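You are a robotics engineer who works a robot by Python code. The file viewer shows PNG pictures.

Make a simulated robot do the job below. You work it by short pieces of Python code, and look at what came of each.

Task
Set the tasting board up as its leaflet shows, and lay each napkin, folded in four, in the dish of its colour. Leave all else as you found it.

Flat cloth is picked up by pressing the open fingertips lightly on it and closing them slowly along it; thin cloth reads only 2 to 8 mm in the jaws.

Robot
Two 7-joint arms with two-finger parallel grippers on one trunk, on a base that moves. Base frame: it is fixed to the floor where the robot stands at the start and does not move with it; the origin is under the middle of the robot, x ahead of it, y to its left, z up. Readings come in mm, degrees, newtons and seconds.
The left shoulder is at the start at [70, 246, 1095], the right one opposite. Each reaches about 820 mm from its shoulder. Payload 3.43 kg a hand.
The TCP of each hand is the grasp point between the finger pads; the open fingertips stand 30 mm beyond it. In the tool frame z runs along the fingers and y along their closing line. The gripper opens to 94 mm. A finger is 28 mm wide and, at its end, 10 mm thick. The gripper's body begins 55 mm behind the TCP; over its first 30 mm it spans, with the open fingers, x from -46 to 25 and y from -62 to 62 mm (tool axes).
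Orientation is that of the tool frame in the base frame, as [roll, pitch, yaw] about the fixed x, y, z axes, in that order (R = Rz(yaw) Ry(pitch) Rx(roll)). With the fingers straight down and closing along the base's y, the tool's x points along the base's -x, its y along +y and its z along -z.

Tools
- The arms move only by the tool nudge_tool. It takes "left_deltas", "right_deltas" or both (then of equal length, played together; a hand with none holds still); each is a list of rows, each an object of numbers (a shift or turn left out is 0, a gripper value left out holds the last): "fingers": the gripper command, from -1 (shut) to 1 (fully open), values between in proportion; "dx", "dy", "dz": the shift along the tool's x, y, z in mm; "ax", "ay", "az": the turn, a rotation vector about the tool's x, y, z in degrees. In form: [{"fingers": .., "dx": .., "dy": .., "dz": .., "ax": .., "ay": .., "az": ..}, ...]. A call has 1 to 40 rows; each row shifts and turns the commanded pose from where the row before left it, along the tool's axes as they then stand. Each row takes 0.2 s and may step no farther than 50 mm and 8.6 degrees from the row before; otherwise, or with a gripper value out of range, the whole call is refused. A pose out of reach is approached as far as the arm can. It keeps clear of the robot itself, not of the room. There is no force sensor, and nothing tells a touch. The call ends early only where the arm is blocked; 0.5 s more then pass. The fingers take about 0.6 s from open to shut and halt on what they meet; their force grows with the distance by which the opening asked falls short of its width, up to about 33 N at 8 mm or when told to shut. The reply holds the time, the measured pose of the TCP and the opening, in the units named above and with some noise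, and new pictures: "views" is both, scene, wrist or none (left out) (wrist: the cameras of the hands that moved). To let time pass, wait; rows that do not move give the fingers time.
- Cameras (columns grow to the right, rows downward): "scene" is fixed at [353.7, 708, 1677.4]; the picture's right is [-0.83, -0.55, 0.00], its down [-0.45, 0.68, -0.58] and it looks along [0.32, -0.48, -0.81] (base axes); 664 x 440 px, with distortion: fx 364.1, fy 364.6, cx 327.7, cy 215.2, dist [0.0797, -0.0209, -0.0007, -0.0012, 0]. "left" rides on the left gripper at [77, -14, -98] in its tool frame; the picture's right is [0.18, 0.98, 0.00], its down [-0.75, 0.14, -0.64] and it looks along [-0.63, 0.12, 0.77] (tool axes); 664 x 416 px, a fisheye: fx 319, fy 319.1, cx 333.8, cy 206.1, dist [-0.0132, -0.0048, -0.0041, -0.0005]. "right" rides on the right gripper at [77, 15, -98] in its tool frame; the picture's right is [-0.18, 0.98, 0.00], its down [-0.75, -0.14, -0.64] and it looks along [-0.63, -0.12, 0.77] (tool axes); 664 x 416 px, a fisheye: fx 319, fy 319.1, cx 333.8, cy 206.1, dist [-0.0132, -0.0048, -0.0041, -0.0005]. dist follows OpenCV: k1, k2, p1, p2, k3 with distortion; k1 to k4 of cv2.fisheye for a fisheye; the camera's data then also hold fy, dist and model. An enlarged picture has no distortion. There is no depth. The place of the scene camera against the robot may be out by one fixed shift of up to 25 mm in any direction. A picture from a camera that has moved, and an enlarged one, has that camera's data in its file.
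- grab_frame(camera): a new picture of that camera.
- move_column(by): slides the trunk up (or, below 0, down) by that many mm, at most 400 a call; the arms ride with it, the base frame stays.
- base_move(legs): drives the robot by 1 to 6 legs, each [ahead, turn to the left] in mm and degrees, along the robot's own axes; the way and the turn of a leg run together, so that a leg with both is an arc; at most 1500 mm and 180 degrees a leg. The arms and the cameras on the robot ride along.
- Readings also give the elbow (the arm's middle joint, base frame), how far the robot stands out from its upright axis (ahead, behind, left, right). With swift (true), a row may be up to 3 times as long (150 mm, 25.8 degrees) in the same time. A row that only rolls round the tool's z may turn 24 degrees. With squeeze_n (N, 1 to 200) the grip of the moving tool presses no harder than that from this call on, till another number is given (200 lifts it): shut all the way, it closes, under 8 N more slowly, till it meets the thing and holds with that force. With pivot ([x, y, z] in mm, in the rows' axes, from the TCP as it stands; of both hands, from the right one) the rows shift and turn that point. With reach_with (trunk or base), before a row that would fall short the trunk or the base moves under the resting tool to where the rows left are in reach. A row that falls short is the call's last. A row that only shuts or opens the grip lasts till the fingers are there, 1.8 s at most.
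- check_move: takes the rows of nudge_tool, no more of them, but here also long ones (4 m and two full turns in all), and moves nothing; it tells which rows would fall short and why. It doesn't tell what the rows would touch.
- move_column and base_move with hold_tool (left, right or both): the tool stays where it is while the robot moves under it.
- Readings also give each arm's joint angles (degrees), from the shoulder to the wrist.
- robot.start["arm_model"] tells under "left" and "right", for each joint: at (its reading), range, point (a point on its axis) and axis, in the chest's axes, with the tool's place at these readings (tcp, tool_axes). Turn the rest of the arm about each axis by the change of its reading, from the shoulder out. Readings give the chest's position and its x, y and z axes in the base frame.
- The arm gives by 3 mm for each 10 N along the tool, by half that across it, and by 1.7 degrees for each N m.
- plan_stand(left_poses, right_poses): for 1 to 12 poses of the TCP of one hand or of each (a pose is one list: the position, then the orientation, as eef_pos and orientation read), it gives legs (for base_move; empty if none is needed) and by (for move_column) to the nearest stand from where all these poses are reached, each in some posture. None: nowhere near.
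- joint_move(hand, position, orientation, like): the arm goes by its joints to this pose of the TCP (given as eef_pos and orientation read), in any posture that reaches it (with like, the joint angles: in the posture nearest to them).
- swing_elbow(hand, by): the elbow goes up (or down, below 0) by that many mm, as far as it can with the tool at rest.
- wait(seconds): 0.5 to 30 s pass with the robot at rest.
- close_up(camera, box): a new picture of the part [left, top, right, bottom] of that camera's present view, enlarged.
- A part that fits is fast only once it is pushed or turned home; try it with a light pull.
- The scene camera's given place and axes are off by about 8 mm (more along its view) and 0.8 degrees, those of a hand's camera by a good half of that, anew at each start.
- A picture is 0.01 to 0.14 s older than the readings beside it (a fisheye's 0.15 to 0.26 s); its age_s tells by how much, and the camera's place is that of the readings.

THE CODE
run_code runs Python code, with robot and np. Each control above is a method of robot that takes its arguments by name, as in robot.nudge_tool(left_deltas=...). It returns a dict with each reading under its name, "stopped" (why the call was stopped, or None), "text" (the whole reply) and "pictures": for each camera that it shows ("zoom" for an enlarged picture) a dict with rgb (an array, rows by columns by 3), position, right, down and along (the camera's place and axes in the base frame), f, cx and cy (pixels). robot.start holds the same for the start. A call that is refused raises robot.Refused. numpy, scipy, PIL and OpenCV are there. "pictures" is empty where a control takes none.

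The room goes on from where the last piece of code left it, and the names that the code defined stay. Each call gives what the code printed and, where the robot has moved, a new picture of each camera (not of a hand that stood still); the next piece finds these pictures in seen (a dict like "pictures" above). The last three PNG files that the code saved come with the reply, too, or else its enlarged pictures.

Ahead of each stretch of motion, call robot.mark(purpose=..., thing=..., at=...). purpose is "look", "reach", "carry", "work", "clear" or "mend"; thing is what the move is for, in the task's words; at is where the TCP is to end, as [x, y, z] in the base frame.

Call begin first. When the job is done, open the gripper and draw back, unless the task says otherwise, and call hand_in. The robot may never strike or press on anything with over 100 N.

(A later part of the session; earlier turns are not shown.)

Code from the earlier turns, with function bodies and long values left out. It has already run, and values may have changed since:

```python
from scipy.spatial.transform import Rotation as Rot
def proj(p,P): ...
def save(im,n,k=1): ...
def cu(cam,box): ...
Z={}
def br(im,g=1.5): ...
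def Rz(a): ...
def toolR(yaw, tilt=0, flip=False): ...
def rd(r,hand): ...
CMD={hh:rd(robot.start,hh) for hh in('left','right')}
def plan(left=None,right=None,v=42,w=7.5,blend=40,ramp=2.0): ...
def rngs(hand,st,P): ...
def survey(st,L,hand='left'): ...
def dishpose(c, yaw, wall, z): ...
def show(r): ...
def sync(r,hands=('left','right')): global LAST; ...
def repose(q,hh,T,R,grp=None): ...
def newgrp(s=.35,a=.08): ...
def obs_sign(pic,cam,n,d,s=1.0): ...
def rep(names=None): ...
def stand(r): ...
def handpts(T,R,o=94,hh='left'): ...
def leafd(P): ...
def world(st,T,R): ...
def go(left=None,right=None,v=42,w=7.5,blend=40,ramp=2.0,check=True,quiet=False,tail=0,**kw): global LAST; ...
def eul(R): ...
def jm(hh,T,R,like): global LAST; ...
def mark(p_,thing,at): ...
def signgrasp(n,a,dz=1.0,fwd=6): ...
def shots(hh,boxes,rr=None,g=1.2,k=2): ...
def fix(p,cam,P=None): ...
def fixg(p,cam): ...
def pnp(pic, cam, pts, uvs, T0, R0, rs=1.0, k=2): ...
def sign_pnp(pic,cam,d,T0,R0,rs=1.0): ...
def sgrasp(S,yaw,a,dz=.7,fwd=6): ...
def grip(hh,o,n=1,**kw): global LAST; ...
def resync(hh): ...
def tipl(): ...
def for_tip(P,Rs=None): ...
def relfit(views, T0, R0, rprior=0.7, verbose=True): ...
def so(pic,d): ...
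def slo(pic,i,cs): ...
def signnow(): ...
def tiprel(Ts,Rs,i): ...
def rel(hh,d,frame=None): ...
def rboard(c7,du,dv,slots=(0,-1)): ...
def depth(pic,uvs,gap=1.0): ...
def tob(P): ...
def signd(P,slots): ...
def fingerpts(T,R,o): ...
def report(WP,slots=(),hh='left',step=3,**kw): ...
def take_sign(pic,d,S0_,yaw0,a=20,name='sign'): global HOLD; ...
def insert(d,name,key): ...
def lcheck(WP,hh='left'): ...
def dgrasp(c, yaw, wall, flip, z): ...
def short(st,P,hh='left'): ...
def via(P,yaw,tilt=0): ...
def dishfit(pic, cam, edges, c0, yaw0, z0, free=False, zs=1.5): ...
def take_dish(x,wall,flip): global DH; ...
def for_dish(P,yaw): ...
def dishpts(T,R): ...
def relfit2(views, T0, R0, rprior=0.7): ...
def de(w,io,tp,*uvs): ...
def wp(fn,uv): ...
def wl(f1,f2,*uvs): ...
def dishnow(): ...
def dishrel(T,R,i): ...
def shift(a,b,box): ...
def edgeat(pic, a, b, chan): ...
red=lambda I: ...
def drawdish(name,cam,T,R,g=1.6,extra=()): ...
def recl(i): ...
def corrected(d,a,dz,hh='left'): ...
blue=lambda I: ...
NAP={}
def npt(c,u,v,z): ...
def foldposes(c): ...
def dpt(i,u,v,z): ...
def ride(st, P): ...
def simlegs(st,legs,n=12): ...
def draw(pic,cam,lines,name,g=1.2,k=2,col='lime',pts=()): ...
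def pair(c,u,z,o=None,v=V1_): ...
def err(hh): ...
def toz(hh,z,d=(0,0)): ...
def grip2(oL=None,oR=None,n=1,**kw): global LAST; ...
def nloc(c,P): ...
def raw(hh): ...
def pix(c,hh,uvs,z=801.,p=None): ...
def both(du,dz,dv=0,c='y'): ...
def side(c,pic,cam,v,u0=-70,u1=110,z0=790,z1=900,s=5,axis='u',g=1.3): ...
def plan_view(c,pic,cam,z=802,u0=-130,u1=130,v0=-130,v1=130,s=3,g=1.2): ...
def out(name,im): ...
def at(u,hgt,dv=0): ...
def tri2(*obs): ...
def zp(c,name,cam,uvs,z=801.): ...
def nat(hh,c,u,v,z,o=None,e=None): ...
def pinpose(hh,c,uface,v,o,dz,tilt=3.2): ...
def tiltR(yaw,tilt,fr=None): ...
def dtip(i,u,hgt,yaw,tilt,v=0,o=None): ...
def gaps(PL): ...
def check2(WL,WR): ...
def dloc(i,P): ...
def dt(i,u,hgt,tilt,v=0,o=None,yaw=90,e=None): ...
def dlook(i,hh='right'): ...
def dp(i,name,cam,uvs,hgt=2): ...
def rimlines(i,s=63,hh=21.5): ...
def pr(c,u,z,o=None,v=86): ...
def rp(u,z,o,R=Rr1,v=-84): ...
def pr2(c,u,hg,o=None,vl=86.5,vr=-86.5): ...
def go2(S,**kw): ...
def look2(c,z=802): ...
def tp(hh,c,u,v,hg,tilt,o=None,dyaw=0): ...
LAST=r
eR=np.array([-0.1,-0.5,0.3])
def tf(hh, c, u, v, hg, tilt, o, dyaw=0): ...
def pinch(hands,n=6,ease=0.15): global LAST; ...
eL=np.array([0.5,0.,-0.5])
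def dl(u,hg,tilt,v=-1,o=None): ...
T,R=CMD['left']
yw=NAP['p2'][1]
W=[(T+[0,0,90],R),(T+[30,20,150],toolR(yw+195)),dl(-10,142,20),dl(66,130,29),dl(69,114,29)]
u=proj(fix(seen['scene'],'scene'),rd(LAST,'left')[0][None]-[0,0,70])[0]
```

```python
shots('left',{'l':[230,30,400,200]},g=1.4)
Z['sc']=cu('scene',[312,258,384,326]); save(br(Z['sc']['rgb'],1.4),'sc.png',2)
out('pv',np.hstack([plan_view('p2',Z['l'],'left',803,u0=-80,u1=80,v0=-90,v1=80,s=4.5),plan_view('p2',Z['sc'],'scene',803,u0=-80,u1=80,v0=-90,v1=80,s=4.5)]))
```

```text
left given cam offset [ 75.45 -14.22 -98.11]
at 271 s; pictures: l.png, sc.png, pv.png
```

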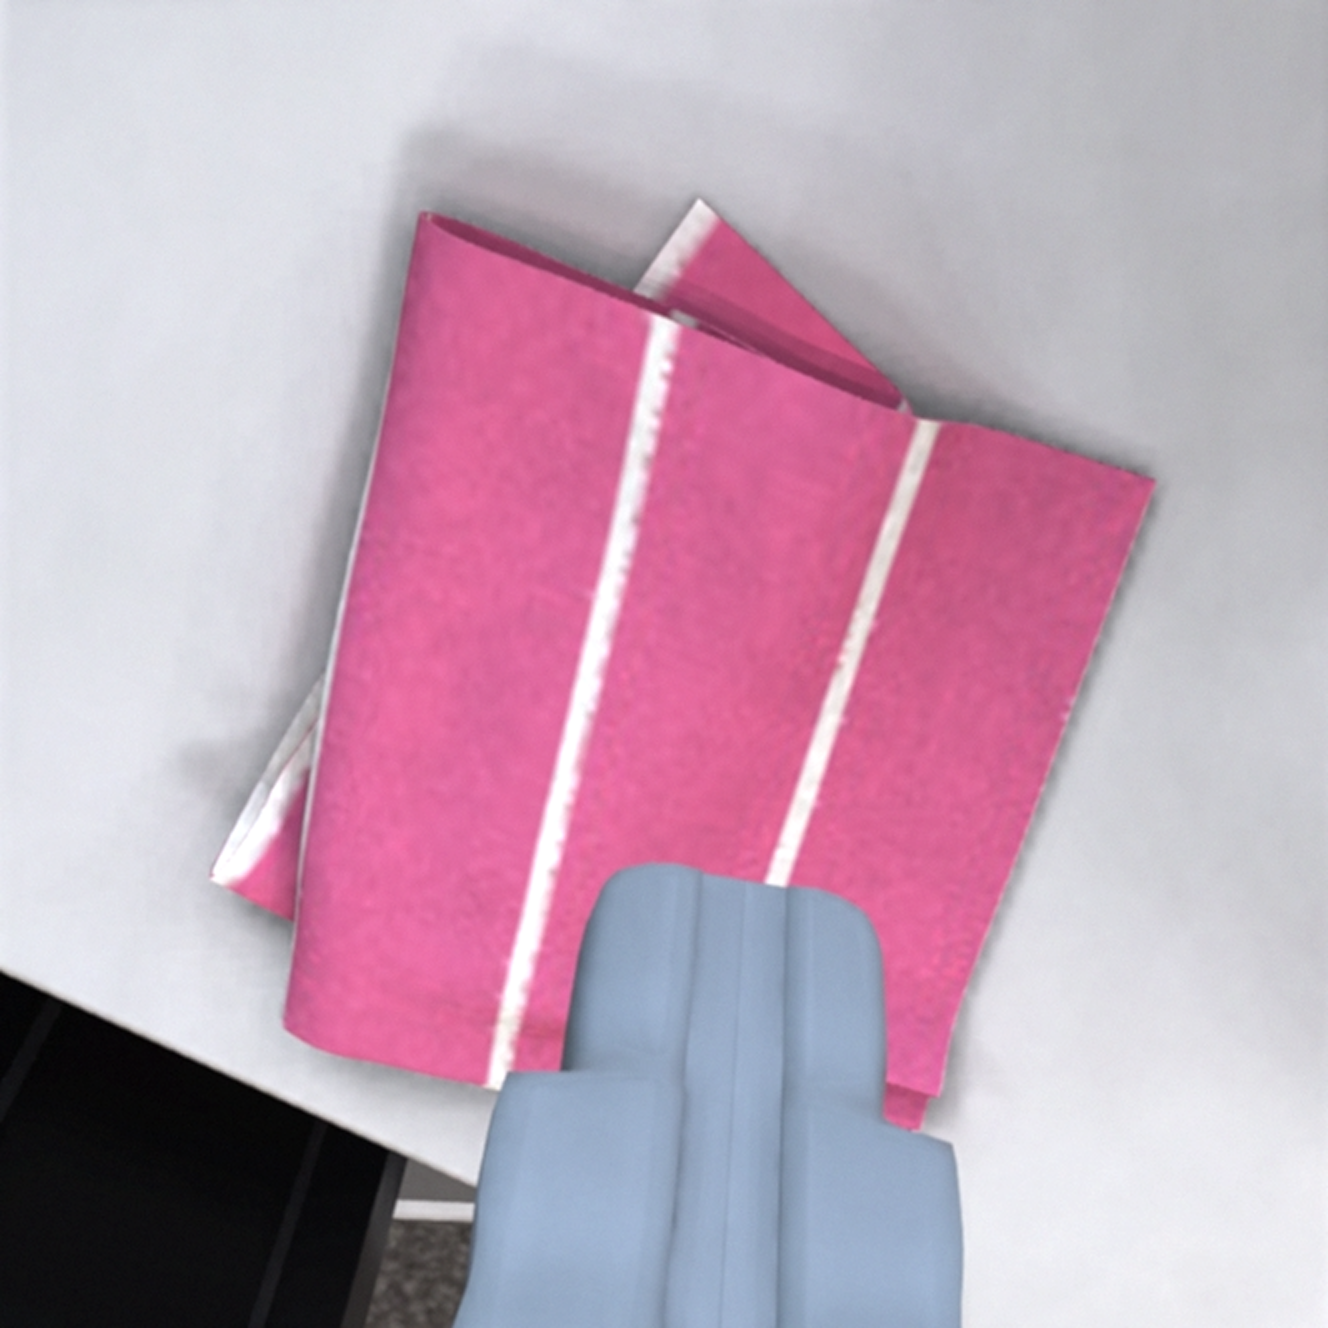

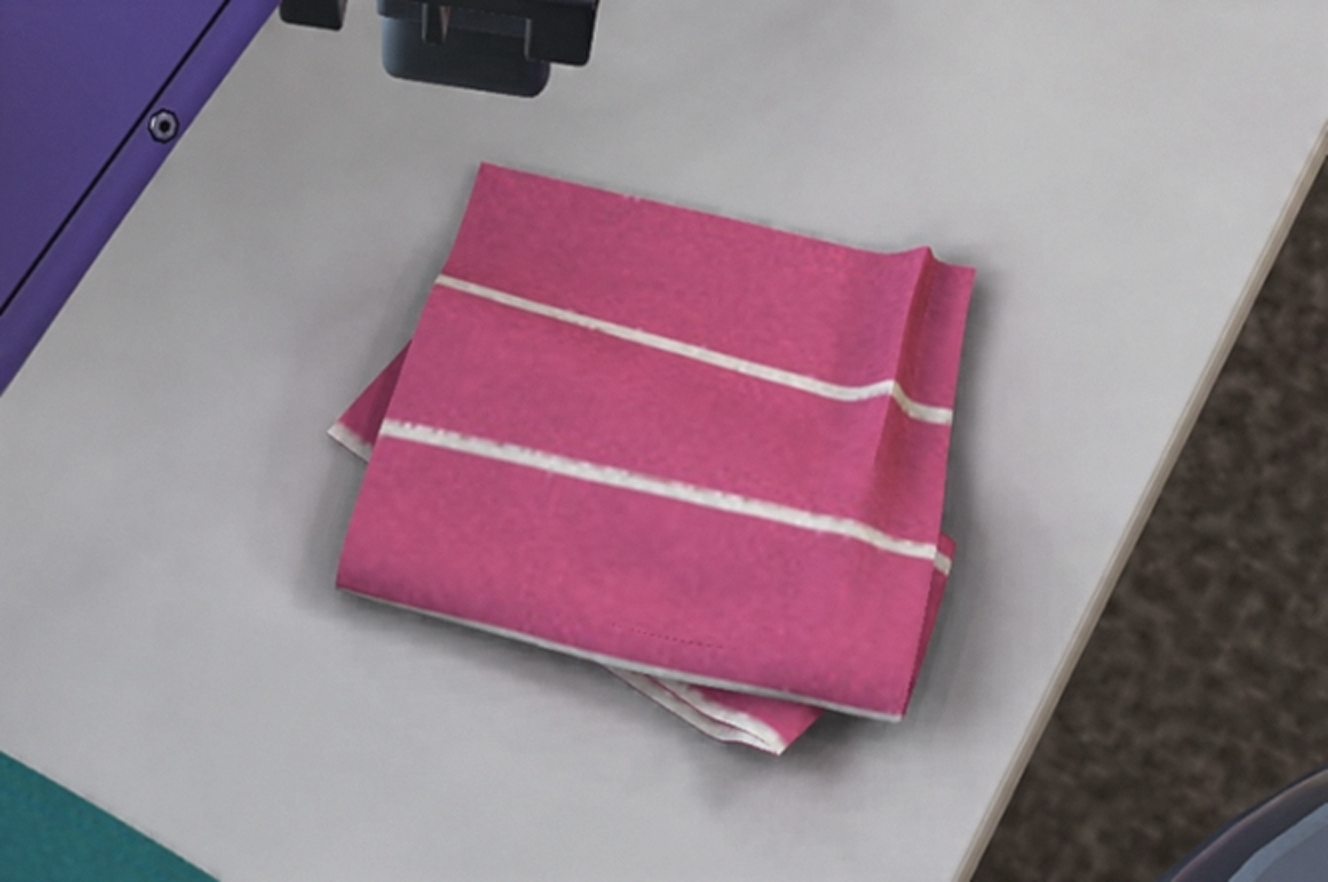

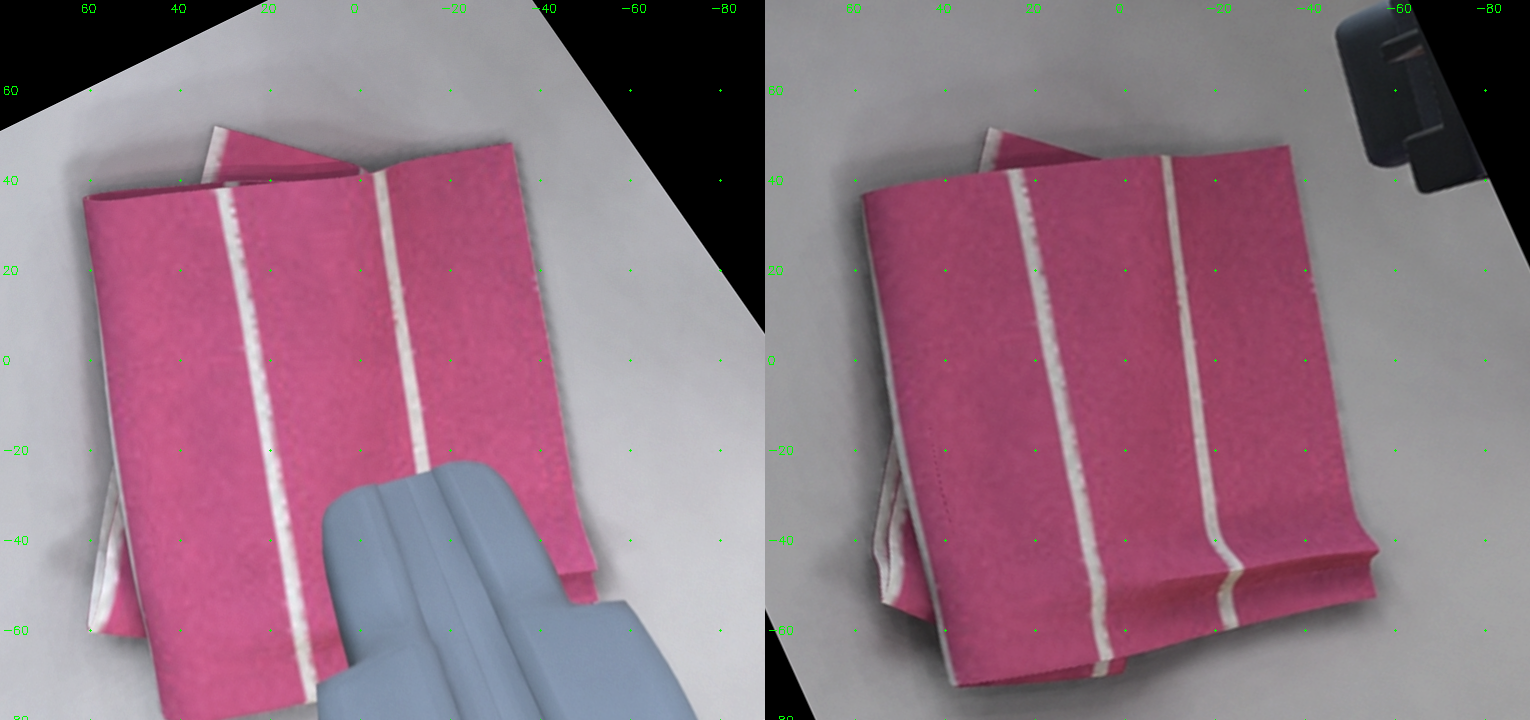

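```python
def t2(c,*obs):
    r_=tri2(*obs); return nloc(c,r_[0]),r_[1]
L_,S_,R_=Z['l'],Z['sc'],Z['r']
for n,a,b in[('pleat apex',(940,1097),(928,246)),('fold corner R',(920,1128),(973,268)),('TR',(1155,481),(482,163)),('top fold hem',(422,213),(337,586)),('top fold near',(286,1027),(901,718)),('white corner',(212,878),(779,754)),('TL',(700,199),(329,432)),('stripe2 hem',(665,318),(383,428)),('stripe1 hem',(930,422),(437,278)),('stripe2 near',(497,1085),(935,553))]:
    print(n,t2('p2',(L_,'left',a),(S_,'scene',b)))
print('apex',t2('p2',(R_,'right',(720,613)),(S_,'scene',(928,246))),'stripe',t2('p2',(R_,'right',(772,718)),(S_,'scene',(893,384))),'corner',t2('p2',(R_,'right',(763,581)),(S_,'scene',(973,268))))
```

```text
pleat apex (array([-42.68, -51.48, 810.71]), [1.1, 1.1])
fold corner R (array([-52.17, -53.29, 805.26]), [1.1, 1.1])
TR (array([ 47.81, -34.6 , 803.65]), [1.2, 1.2])
top fold hem (array([ 36.44,  60.5 , 806.95]), [0.9, 0.9])
top fold near (array([-72.65,  42.63, 813.95]), [0.6, 0.6])
white corner (array([-54.14,  58.81, 813.95]), [0.9, 0.9])
TL (array([ 51.67,  31.48, 804.38]), [1.0, 1.0])
stripe2 hem (array([ 40.44,  30.43, 814.63]), [1.0, 1.0])
stripe1 hem (array([ 43.86,  -3.26, 813.9 ]), [1.0, 1.0])
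stripe2 near (array([-66.98,  10.95, 816.46]), [1.1, 1.1])
apex (array([-43.27, -52.74, 810.5 ]), [0.4, 0.4]) stripe (array([-47.82, -20.7 , 813.42]), [0.5, 0.5]) corner (array([-52.91, -54.41, 805.48]), [0.5, 0.5])
at 271 s; pictures: none, as the robot has not moved
```

```python
yw=NAP['p2'][1]
RL=Rz(yw)@Rot.from_euler('x',2.5,degrees=True).as_matrix()@toolR(180)
def pinL(u,vf,z,o=90):
    s=np.sign(RL[:,1]@Rz(yw)[:,1])
    return (npt('p2',u,vf,z)-RL@[0,-s*o/2,30]-eL,RL,o)
def drR(u,v,z,a,o=50): return (npt('p2',u,v,z)-eR,toolR(yw+90+a),o)
eR=np.array([-0.6,1.0,0.]); eL=np.array([0.,0.5,0.])
WL=[pinL(-50,60,826)]; WR=[drR(0,-90,890,8),drR(5,-33,852,10.7)]
PL=plan(WL,WR,v=34); print(len(PL['left']),gaps(PL),nloc('p2',WL[0][0]))
print(check2(WL+[pinL(-50,60,799),pinL(-50,60,799)],[WR[-1],drR(5,-33,829,10.7),drR(11.5,-136,829,0)]))
A_=np.vstack([handpts(*pinL(-50,60,801),'left')]); B_=handpts(*drR(5,-33,831,10.7),'right'); print(np.linalg.norm(A_[:,None]-B_[None],axis=2).min())
```

```text
8 44 [-50.09 103.16 857.93]
every row is in reach
48.32380509526086
at 271 s; pictures: scene
```

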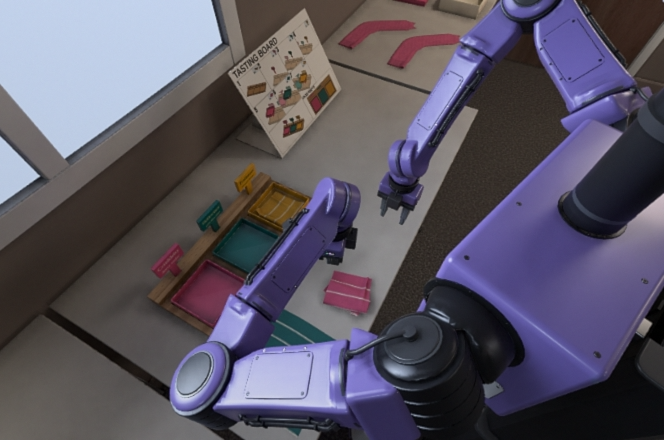

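```python
mark('mend','pink napkin',drR(5,-33,831,10.7)[0])
go(WL,WR,v=34)
shots('left',{'l':[330,30,560,230]},g=1.3); shots('right',{'r':[190,60,480,280]},g=1.3)
out('pv',np.hstack([plan_view('p2',Z['l'],'left',808,u0=-90,u1=70,v0=-70,v1=90,s=4),plan_view('p2',Z['r'],'right',803,u0=-90,u1=70,v0=-90,v1=70,s=4)]))
for hh in('left','right'): print(nloc('p2',rd(LAST,hh)[0]))
```

```text
8 rows
None t 272.8 base [201.6, 325.5, -12.0] chest [197.3, 322.6, 1259.9]
  left [471.9 429.6 856.7] [-177.3, 0.0, 10.1] open 89.8 err [ 0.47  1.05 -1.23] [ 0.2   0.04 -0.13] q [ 37.  57.  93. 136.   9. 102.  72.] elbow [ 474.  749. 1116.]
  right [548.6 303.9 852.5] [-180.0, -0.3, -69.2] open 50.1 err [-1.83  0.55  0.5 ] [-0.28 -0.11 -0.13] q [ 99. -10.  45.  96. -70. -51. -10.] elbow [ 507.   76. 1282.]
left given cam offset [ 76.47 -12.57 -98.52]
right given cam offset [ 77.14  14.56 -97.4 ]
[-49.44 104.1  856.7 ]
[  3.71 -33.22 852.5 ]
at 273 s; pictures: scene, right, left, l.png, r.png, pv.png
```

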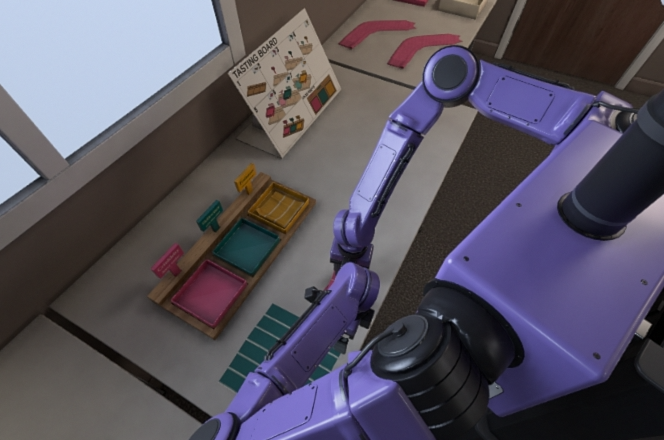

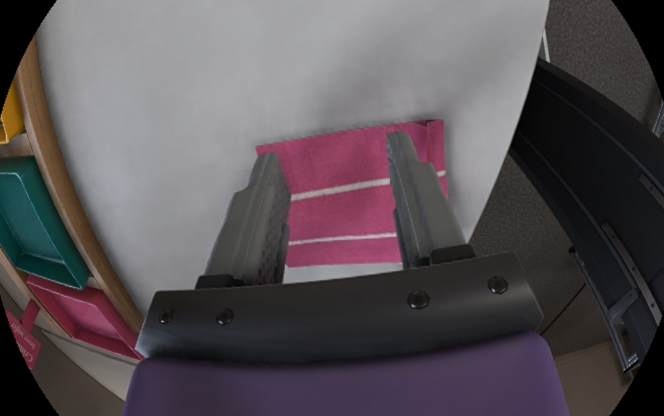

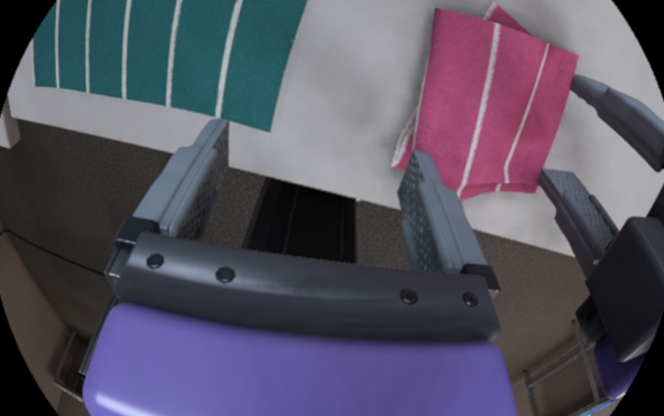

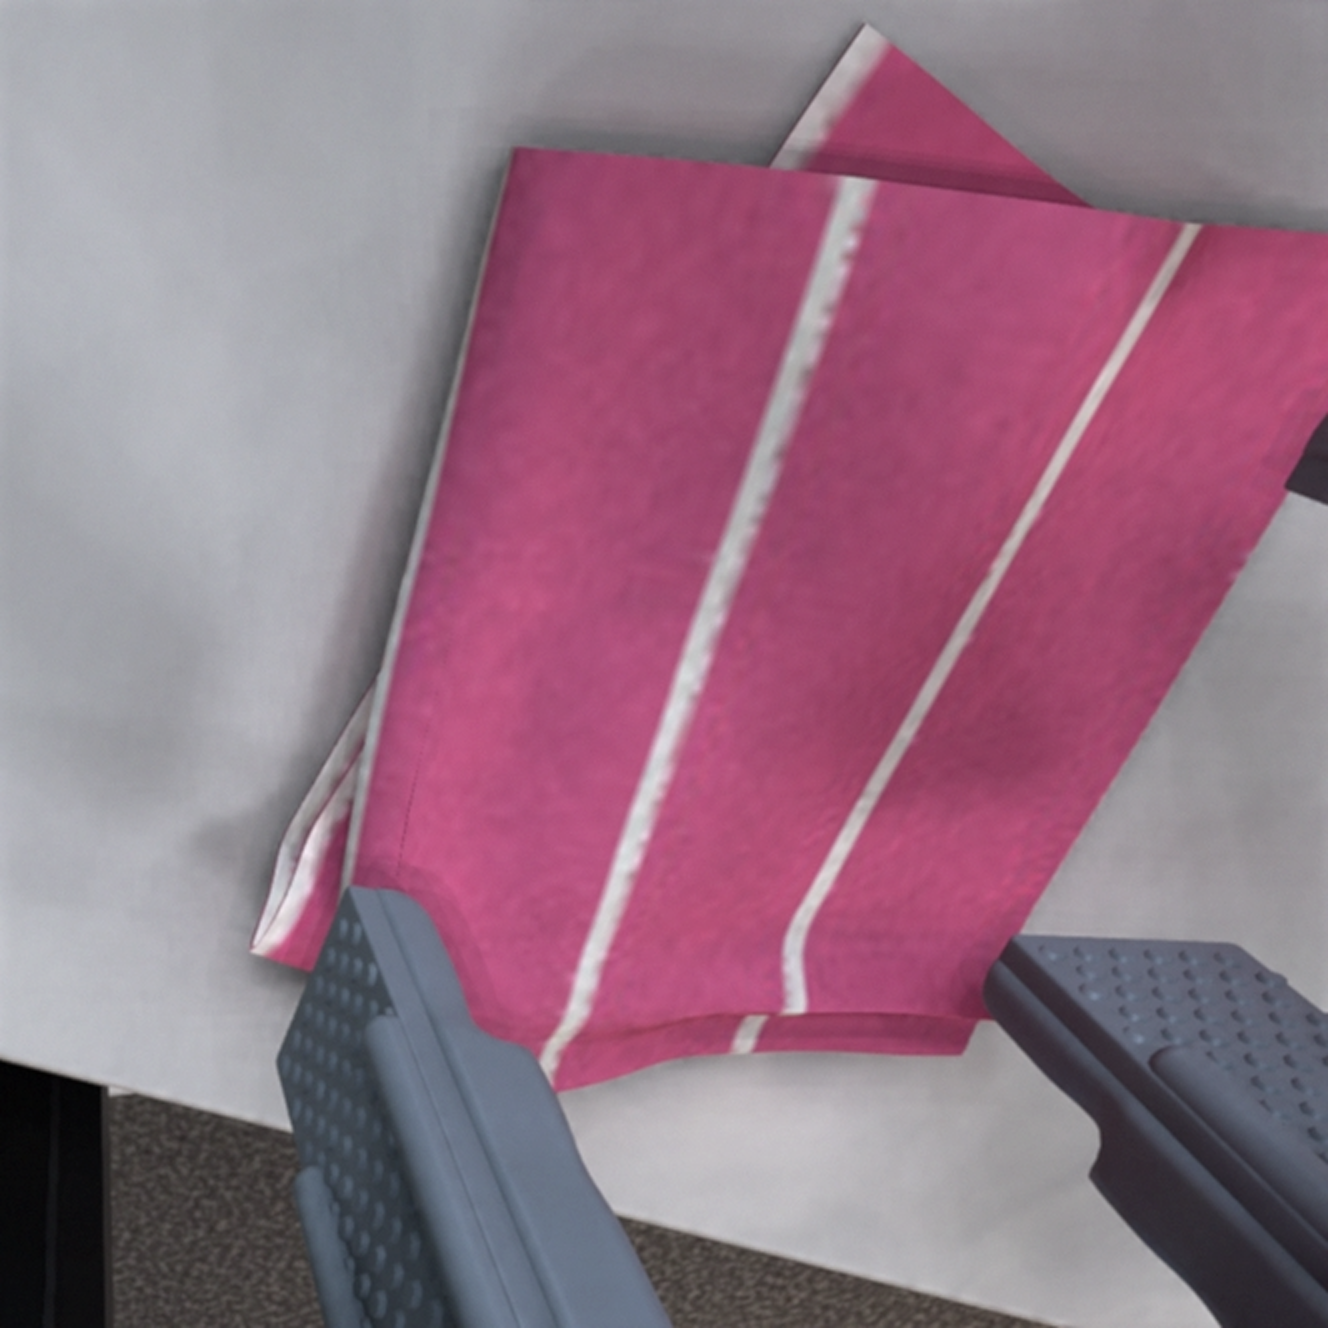

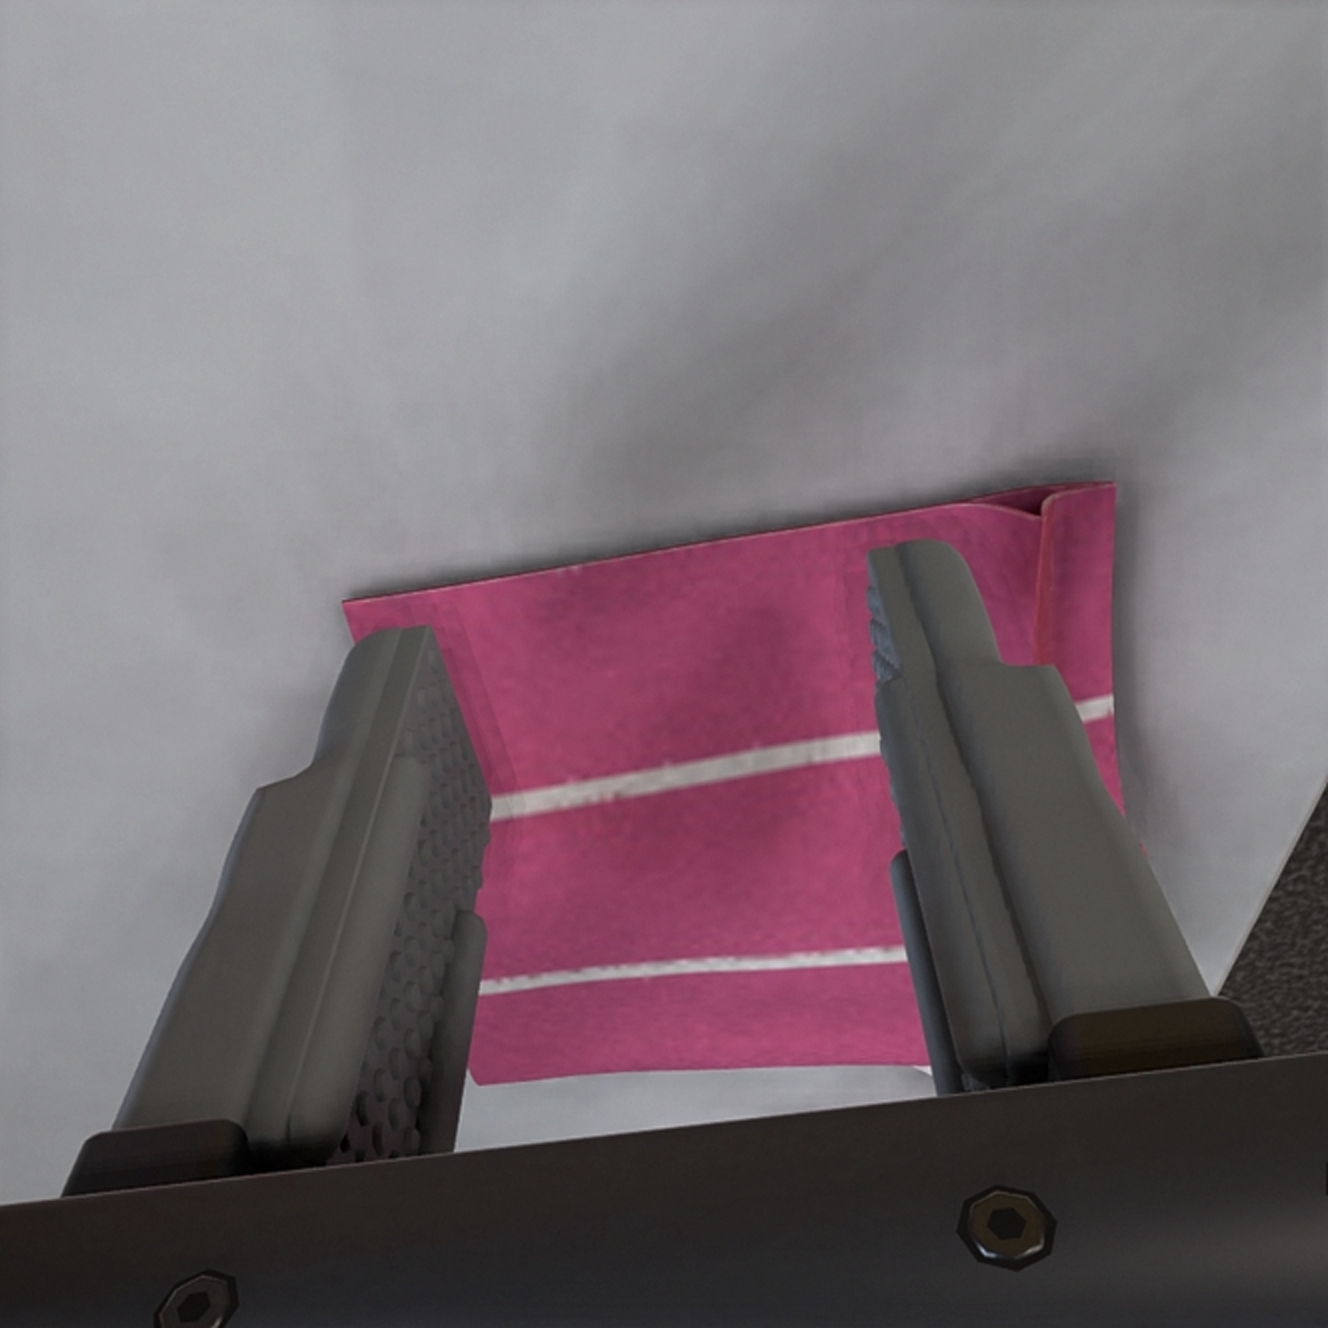

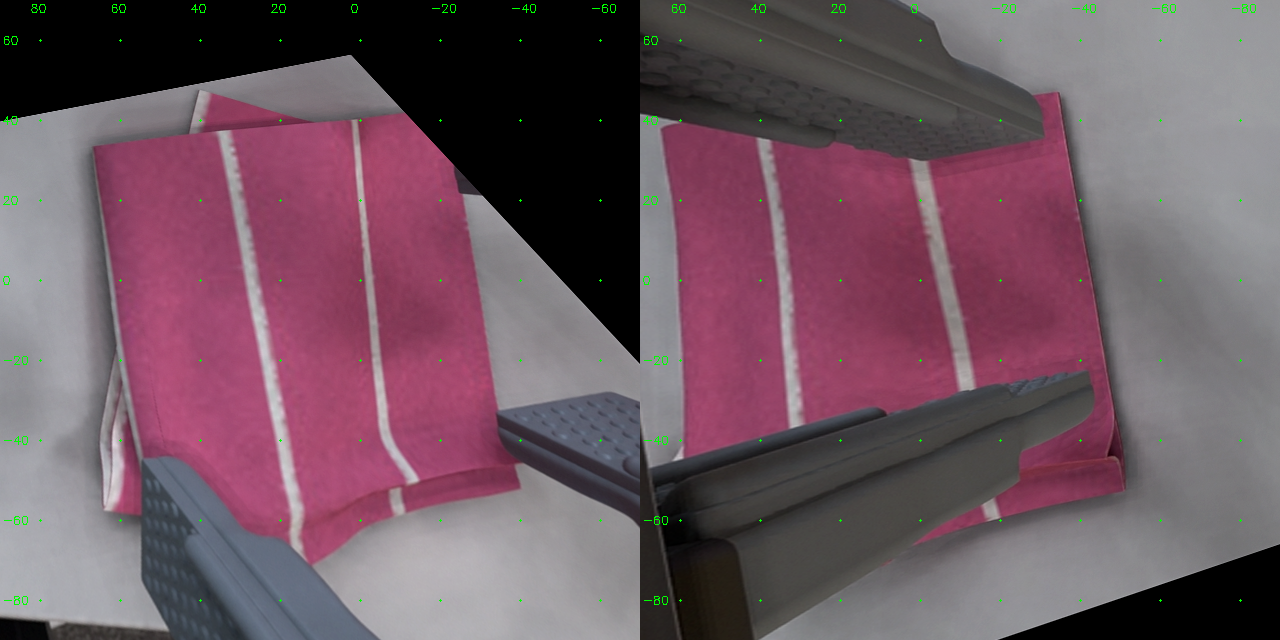

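```python
T,R=rd(LAST,'left'); s=np.sign(RL[:,1]@Rz(yw)[:,1]); q=fix(Z['l'],'left')
for x in(13.5,-13.5):
    P=T+R@[x,-s*45.5,30]; print(nloc('p2',P),proj(q,P[None])[0]*2+.5)
print(zp('p2','l','left',[(352,887),(277,1060)],824.7))
for n,a,b in[('white',(251,950),(779,754)),('top fold hem',(514,149),(337,586)),('TL',(866,23),(329,432)),('stripe2 hem',(857,179),(383,428))]:
    print(n,t2('p2',(Z['l'],'left',a),(S_,'scene',b)),t2('p2',(Z['l'],'left',a),(L_,'left',{'white':(212,878),'top fold hem':(422,213),'TL':(700,199),'stripe2 hem':(665,318)}[n])))
print(q['position'],nloc('p2',q['position']),q['f'],q['cx'],q['cy'])
```

```text
[-36.04  60.04 824.59] [349.97 884.05]
[-63.04  60.1  824.59] [ 277.83 1059.63]
[[-36.3  59.7 824.7]
 [-63.   60.2 824.7]]
white (array([-54.32,  62.17, 814.82]), [3.7, 3.7]) (array([-64.3 ,  60.66, 795.83]), [0.0, 0.0])
top fold hem (array([ 32.2 ,  71.3 , 833.22]), [2.3, 2.3]) (array([ 33.27,  62.28, 791.3 ]), [0.2, 0.2])
TL (array([ 50.14,  32.66, 799.62]), [3.9, 3.9]) (array([ 49.39,  31.71, 788.75]), [0.2, 0.2])
stripe2 hem (array([ 38.91,  31.27, 809.59]), [3.8, 3.8]) (array([ 37.55,  30.6 , 800.14]), [0.0, 0.0])
[552.36 447.04 961.7 ] [ 32.84 106.97 961.7 ] 640.2177316627037 8.4 557.4
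at 273 s; pictures: none, as the robot has not moved
```

```python
eL=err('left'); eR=np.array([-1.2,0.6,0.5])
go([pinL(-50,66.5,822),pinL(-50,66.5,813)],[drR(4,-33.5,829,10.7)],v=9,blend=4)
shots('left',{'l':[360,90,470,200]},g=1.3); shots('right',{'r':[190,60,480,280]},g=1.3)
for hh in('left','right'): print(nloc('p2',rd(LAST,hh)[0]))
```

```text
5 rows
None t 274.2 base [201.6, 325.6, -12.0] chest [197.1, 322.3, 1260.1]
  left [467.7 433.8 847. ] [-177.3, 0.0, 10.1] open 89.8 err [-2.1  -0.6   0.83] [ 0.2   0.04 -0.13] q [ 36.  58.  92. 135.   8. 100.  72.] elbow [ 468.  751. 1115.]
  right [550.8 303.5 831.6] [-179.9, -0.2, -69.2] open 50.1 err [0.67 0.42 3.1 ] [-0.15 -0.16 -0.13] q [ 96. -11.  43.  92. -71. -49. -12.] elbow [ 509.   84. 1266.]
left given cam offset [ 76.48 -14.87 -97.91]
right given cam offset [ 76.47  13.45 -97.66]
[-52.82 108.98 847.  ]
[  5.81 -34.01 831.6 ]
at 274 s; pictures: scene, right, left, l.png, r.png
```

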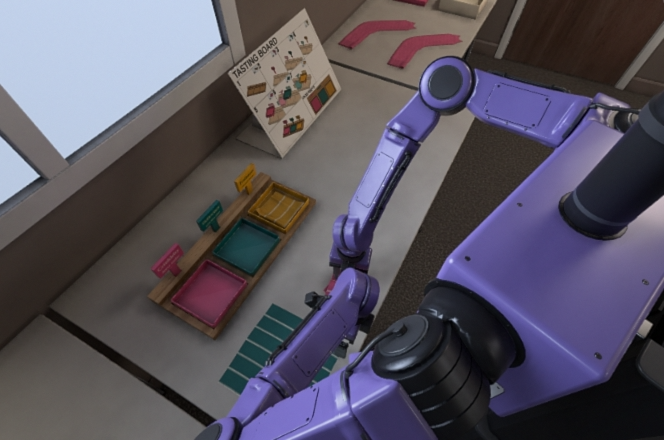

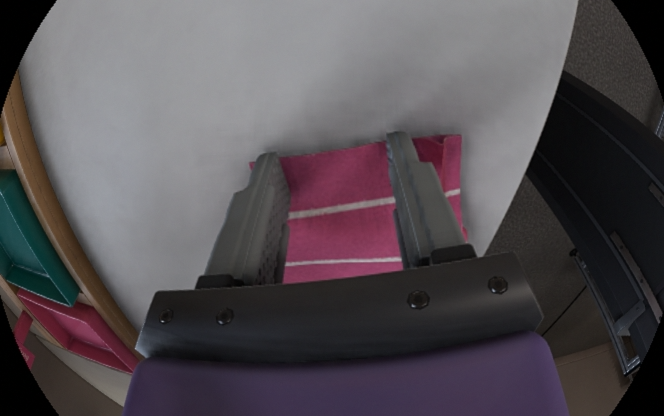

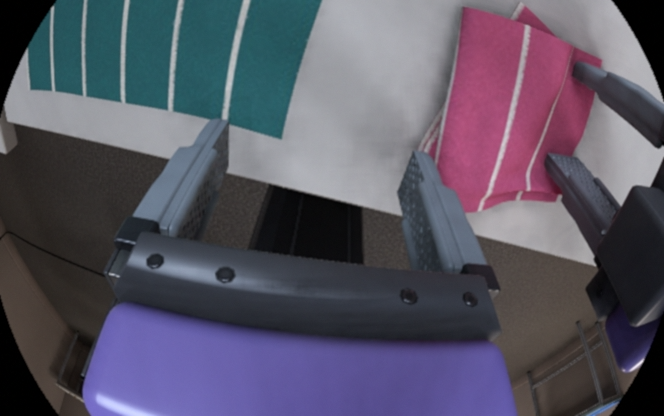

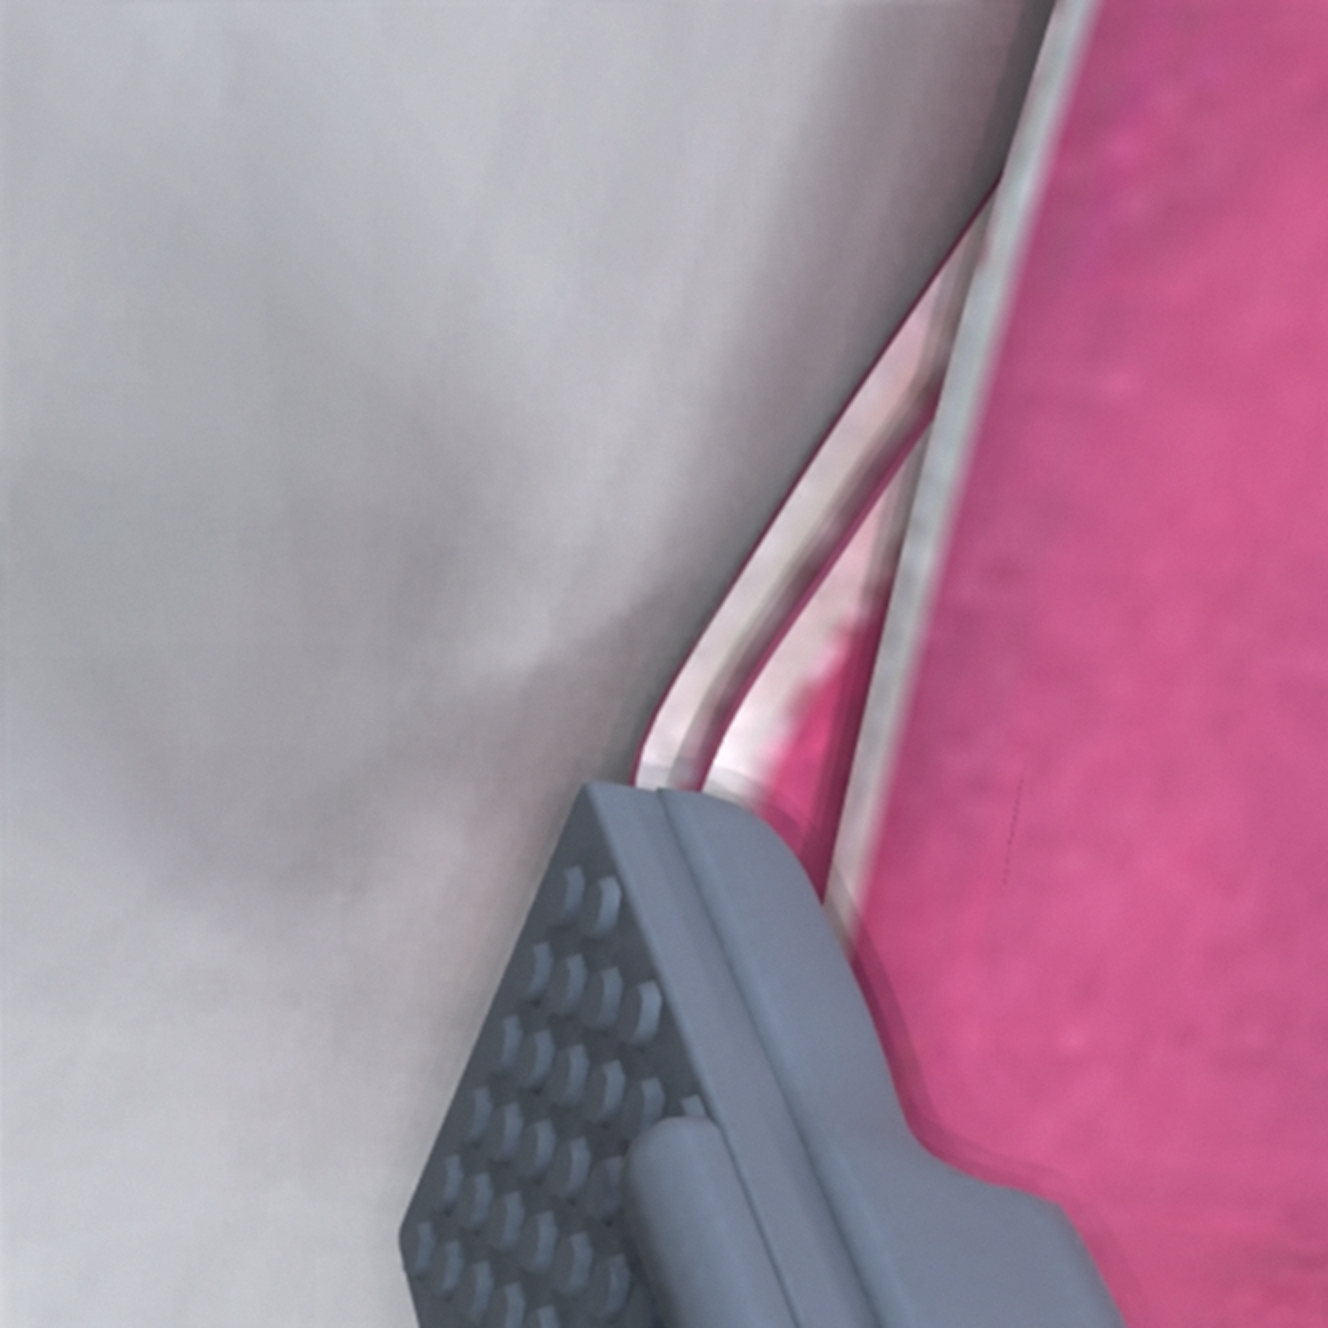

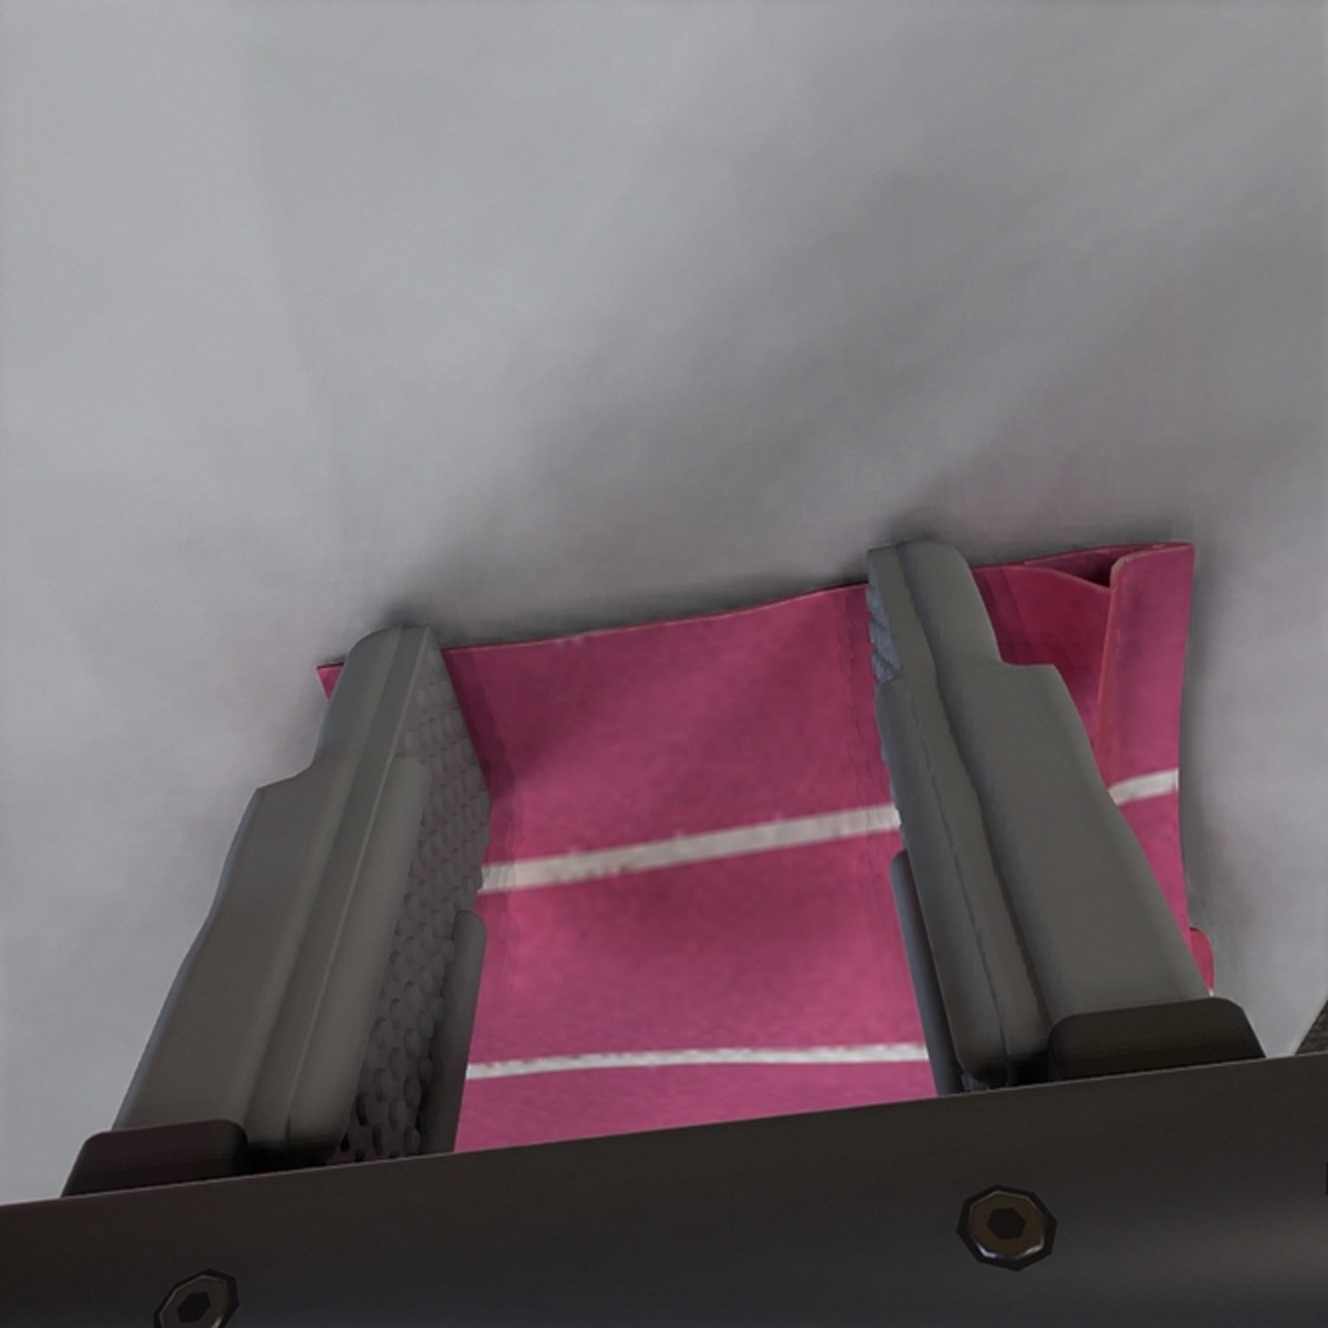

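```python
eL=np.array([-1.5,-0.3,0.5])
go([pinL(-51,64.5,809),pinL(-51,60.5,803),pinL(-51,60.5,798.5)],v=5,blend=2)
shots('left',{'l0':[360,90,470,200]},g=1.3)
T=rd(LAST,'left')[0]; print(nloc('p2',T))
go(right=[drR(7,-73,829,7)],v=9)
shots('left',{'l':[340,0,620,230]},g=1.3); shots('right',{'r':[190,60,480,280]},g=1.3)
```

```text
6 rows
None t 275.8 base [201.6, 325.6, -12.0] chest [196.9, 322.6, 1259.1]
  left [472.  429.5 833.6] [-178.1, -0.2, 10.0] open 89.7 err [ 0.15 -0.17  3.67] [-0.56 -0.3  -0.23] q [ 34.  57.  94. 132.   8.  98.  72.] elbow [ 466.  745. 1108.]
  right [550.7 303.6 831.6] [-179.9, -0.3, -69.2] open 50.1 err [0.57 0.52 3.1 ] [-0.24 -0.2  -0.13] q [ 95. -10.  44.  92. -72. -51. -11.] elbow [ 505.   78. 1263.]
left given cam offset [ 75.19 -13.08 -97.06]
[-49.36 103.99 833.6 ]
7 rows
None t 277.6 base [201.6, 325.5, -12.0] chest [197.2, 321.9, 1260.3]
  left [472.  429.8 833.4] [-178.3, -0.2, 10.1] open 89.8 err [0.15 0.13 3.47] [-0.75 -0.34 -0.13] q [ 33.  57.  94. 132.   8.  97.  72.] elbow [ 465.  749. 1107.]
  right [559.3 267.9 831. ] [-179.9, 0.1, -72.7] open 50.1 err [-0.8   3.16  2.5 ] [ 0.13 -0.07  0.07] q [ 97.  -5.  42.  95. -73. -47. -12.] elbow [ 504.   48. 1272.]
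left given cam offset [ 74.92 -13.3  -98.19]
right given cam offset [ 77.88  13.88 -97.86]
at 278 s; pictures: scene, right, left, l0.png, l.png, r.png
```

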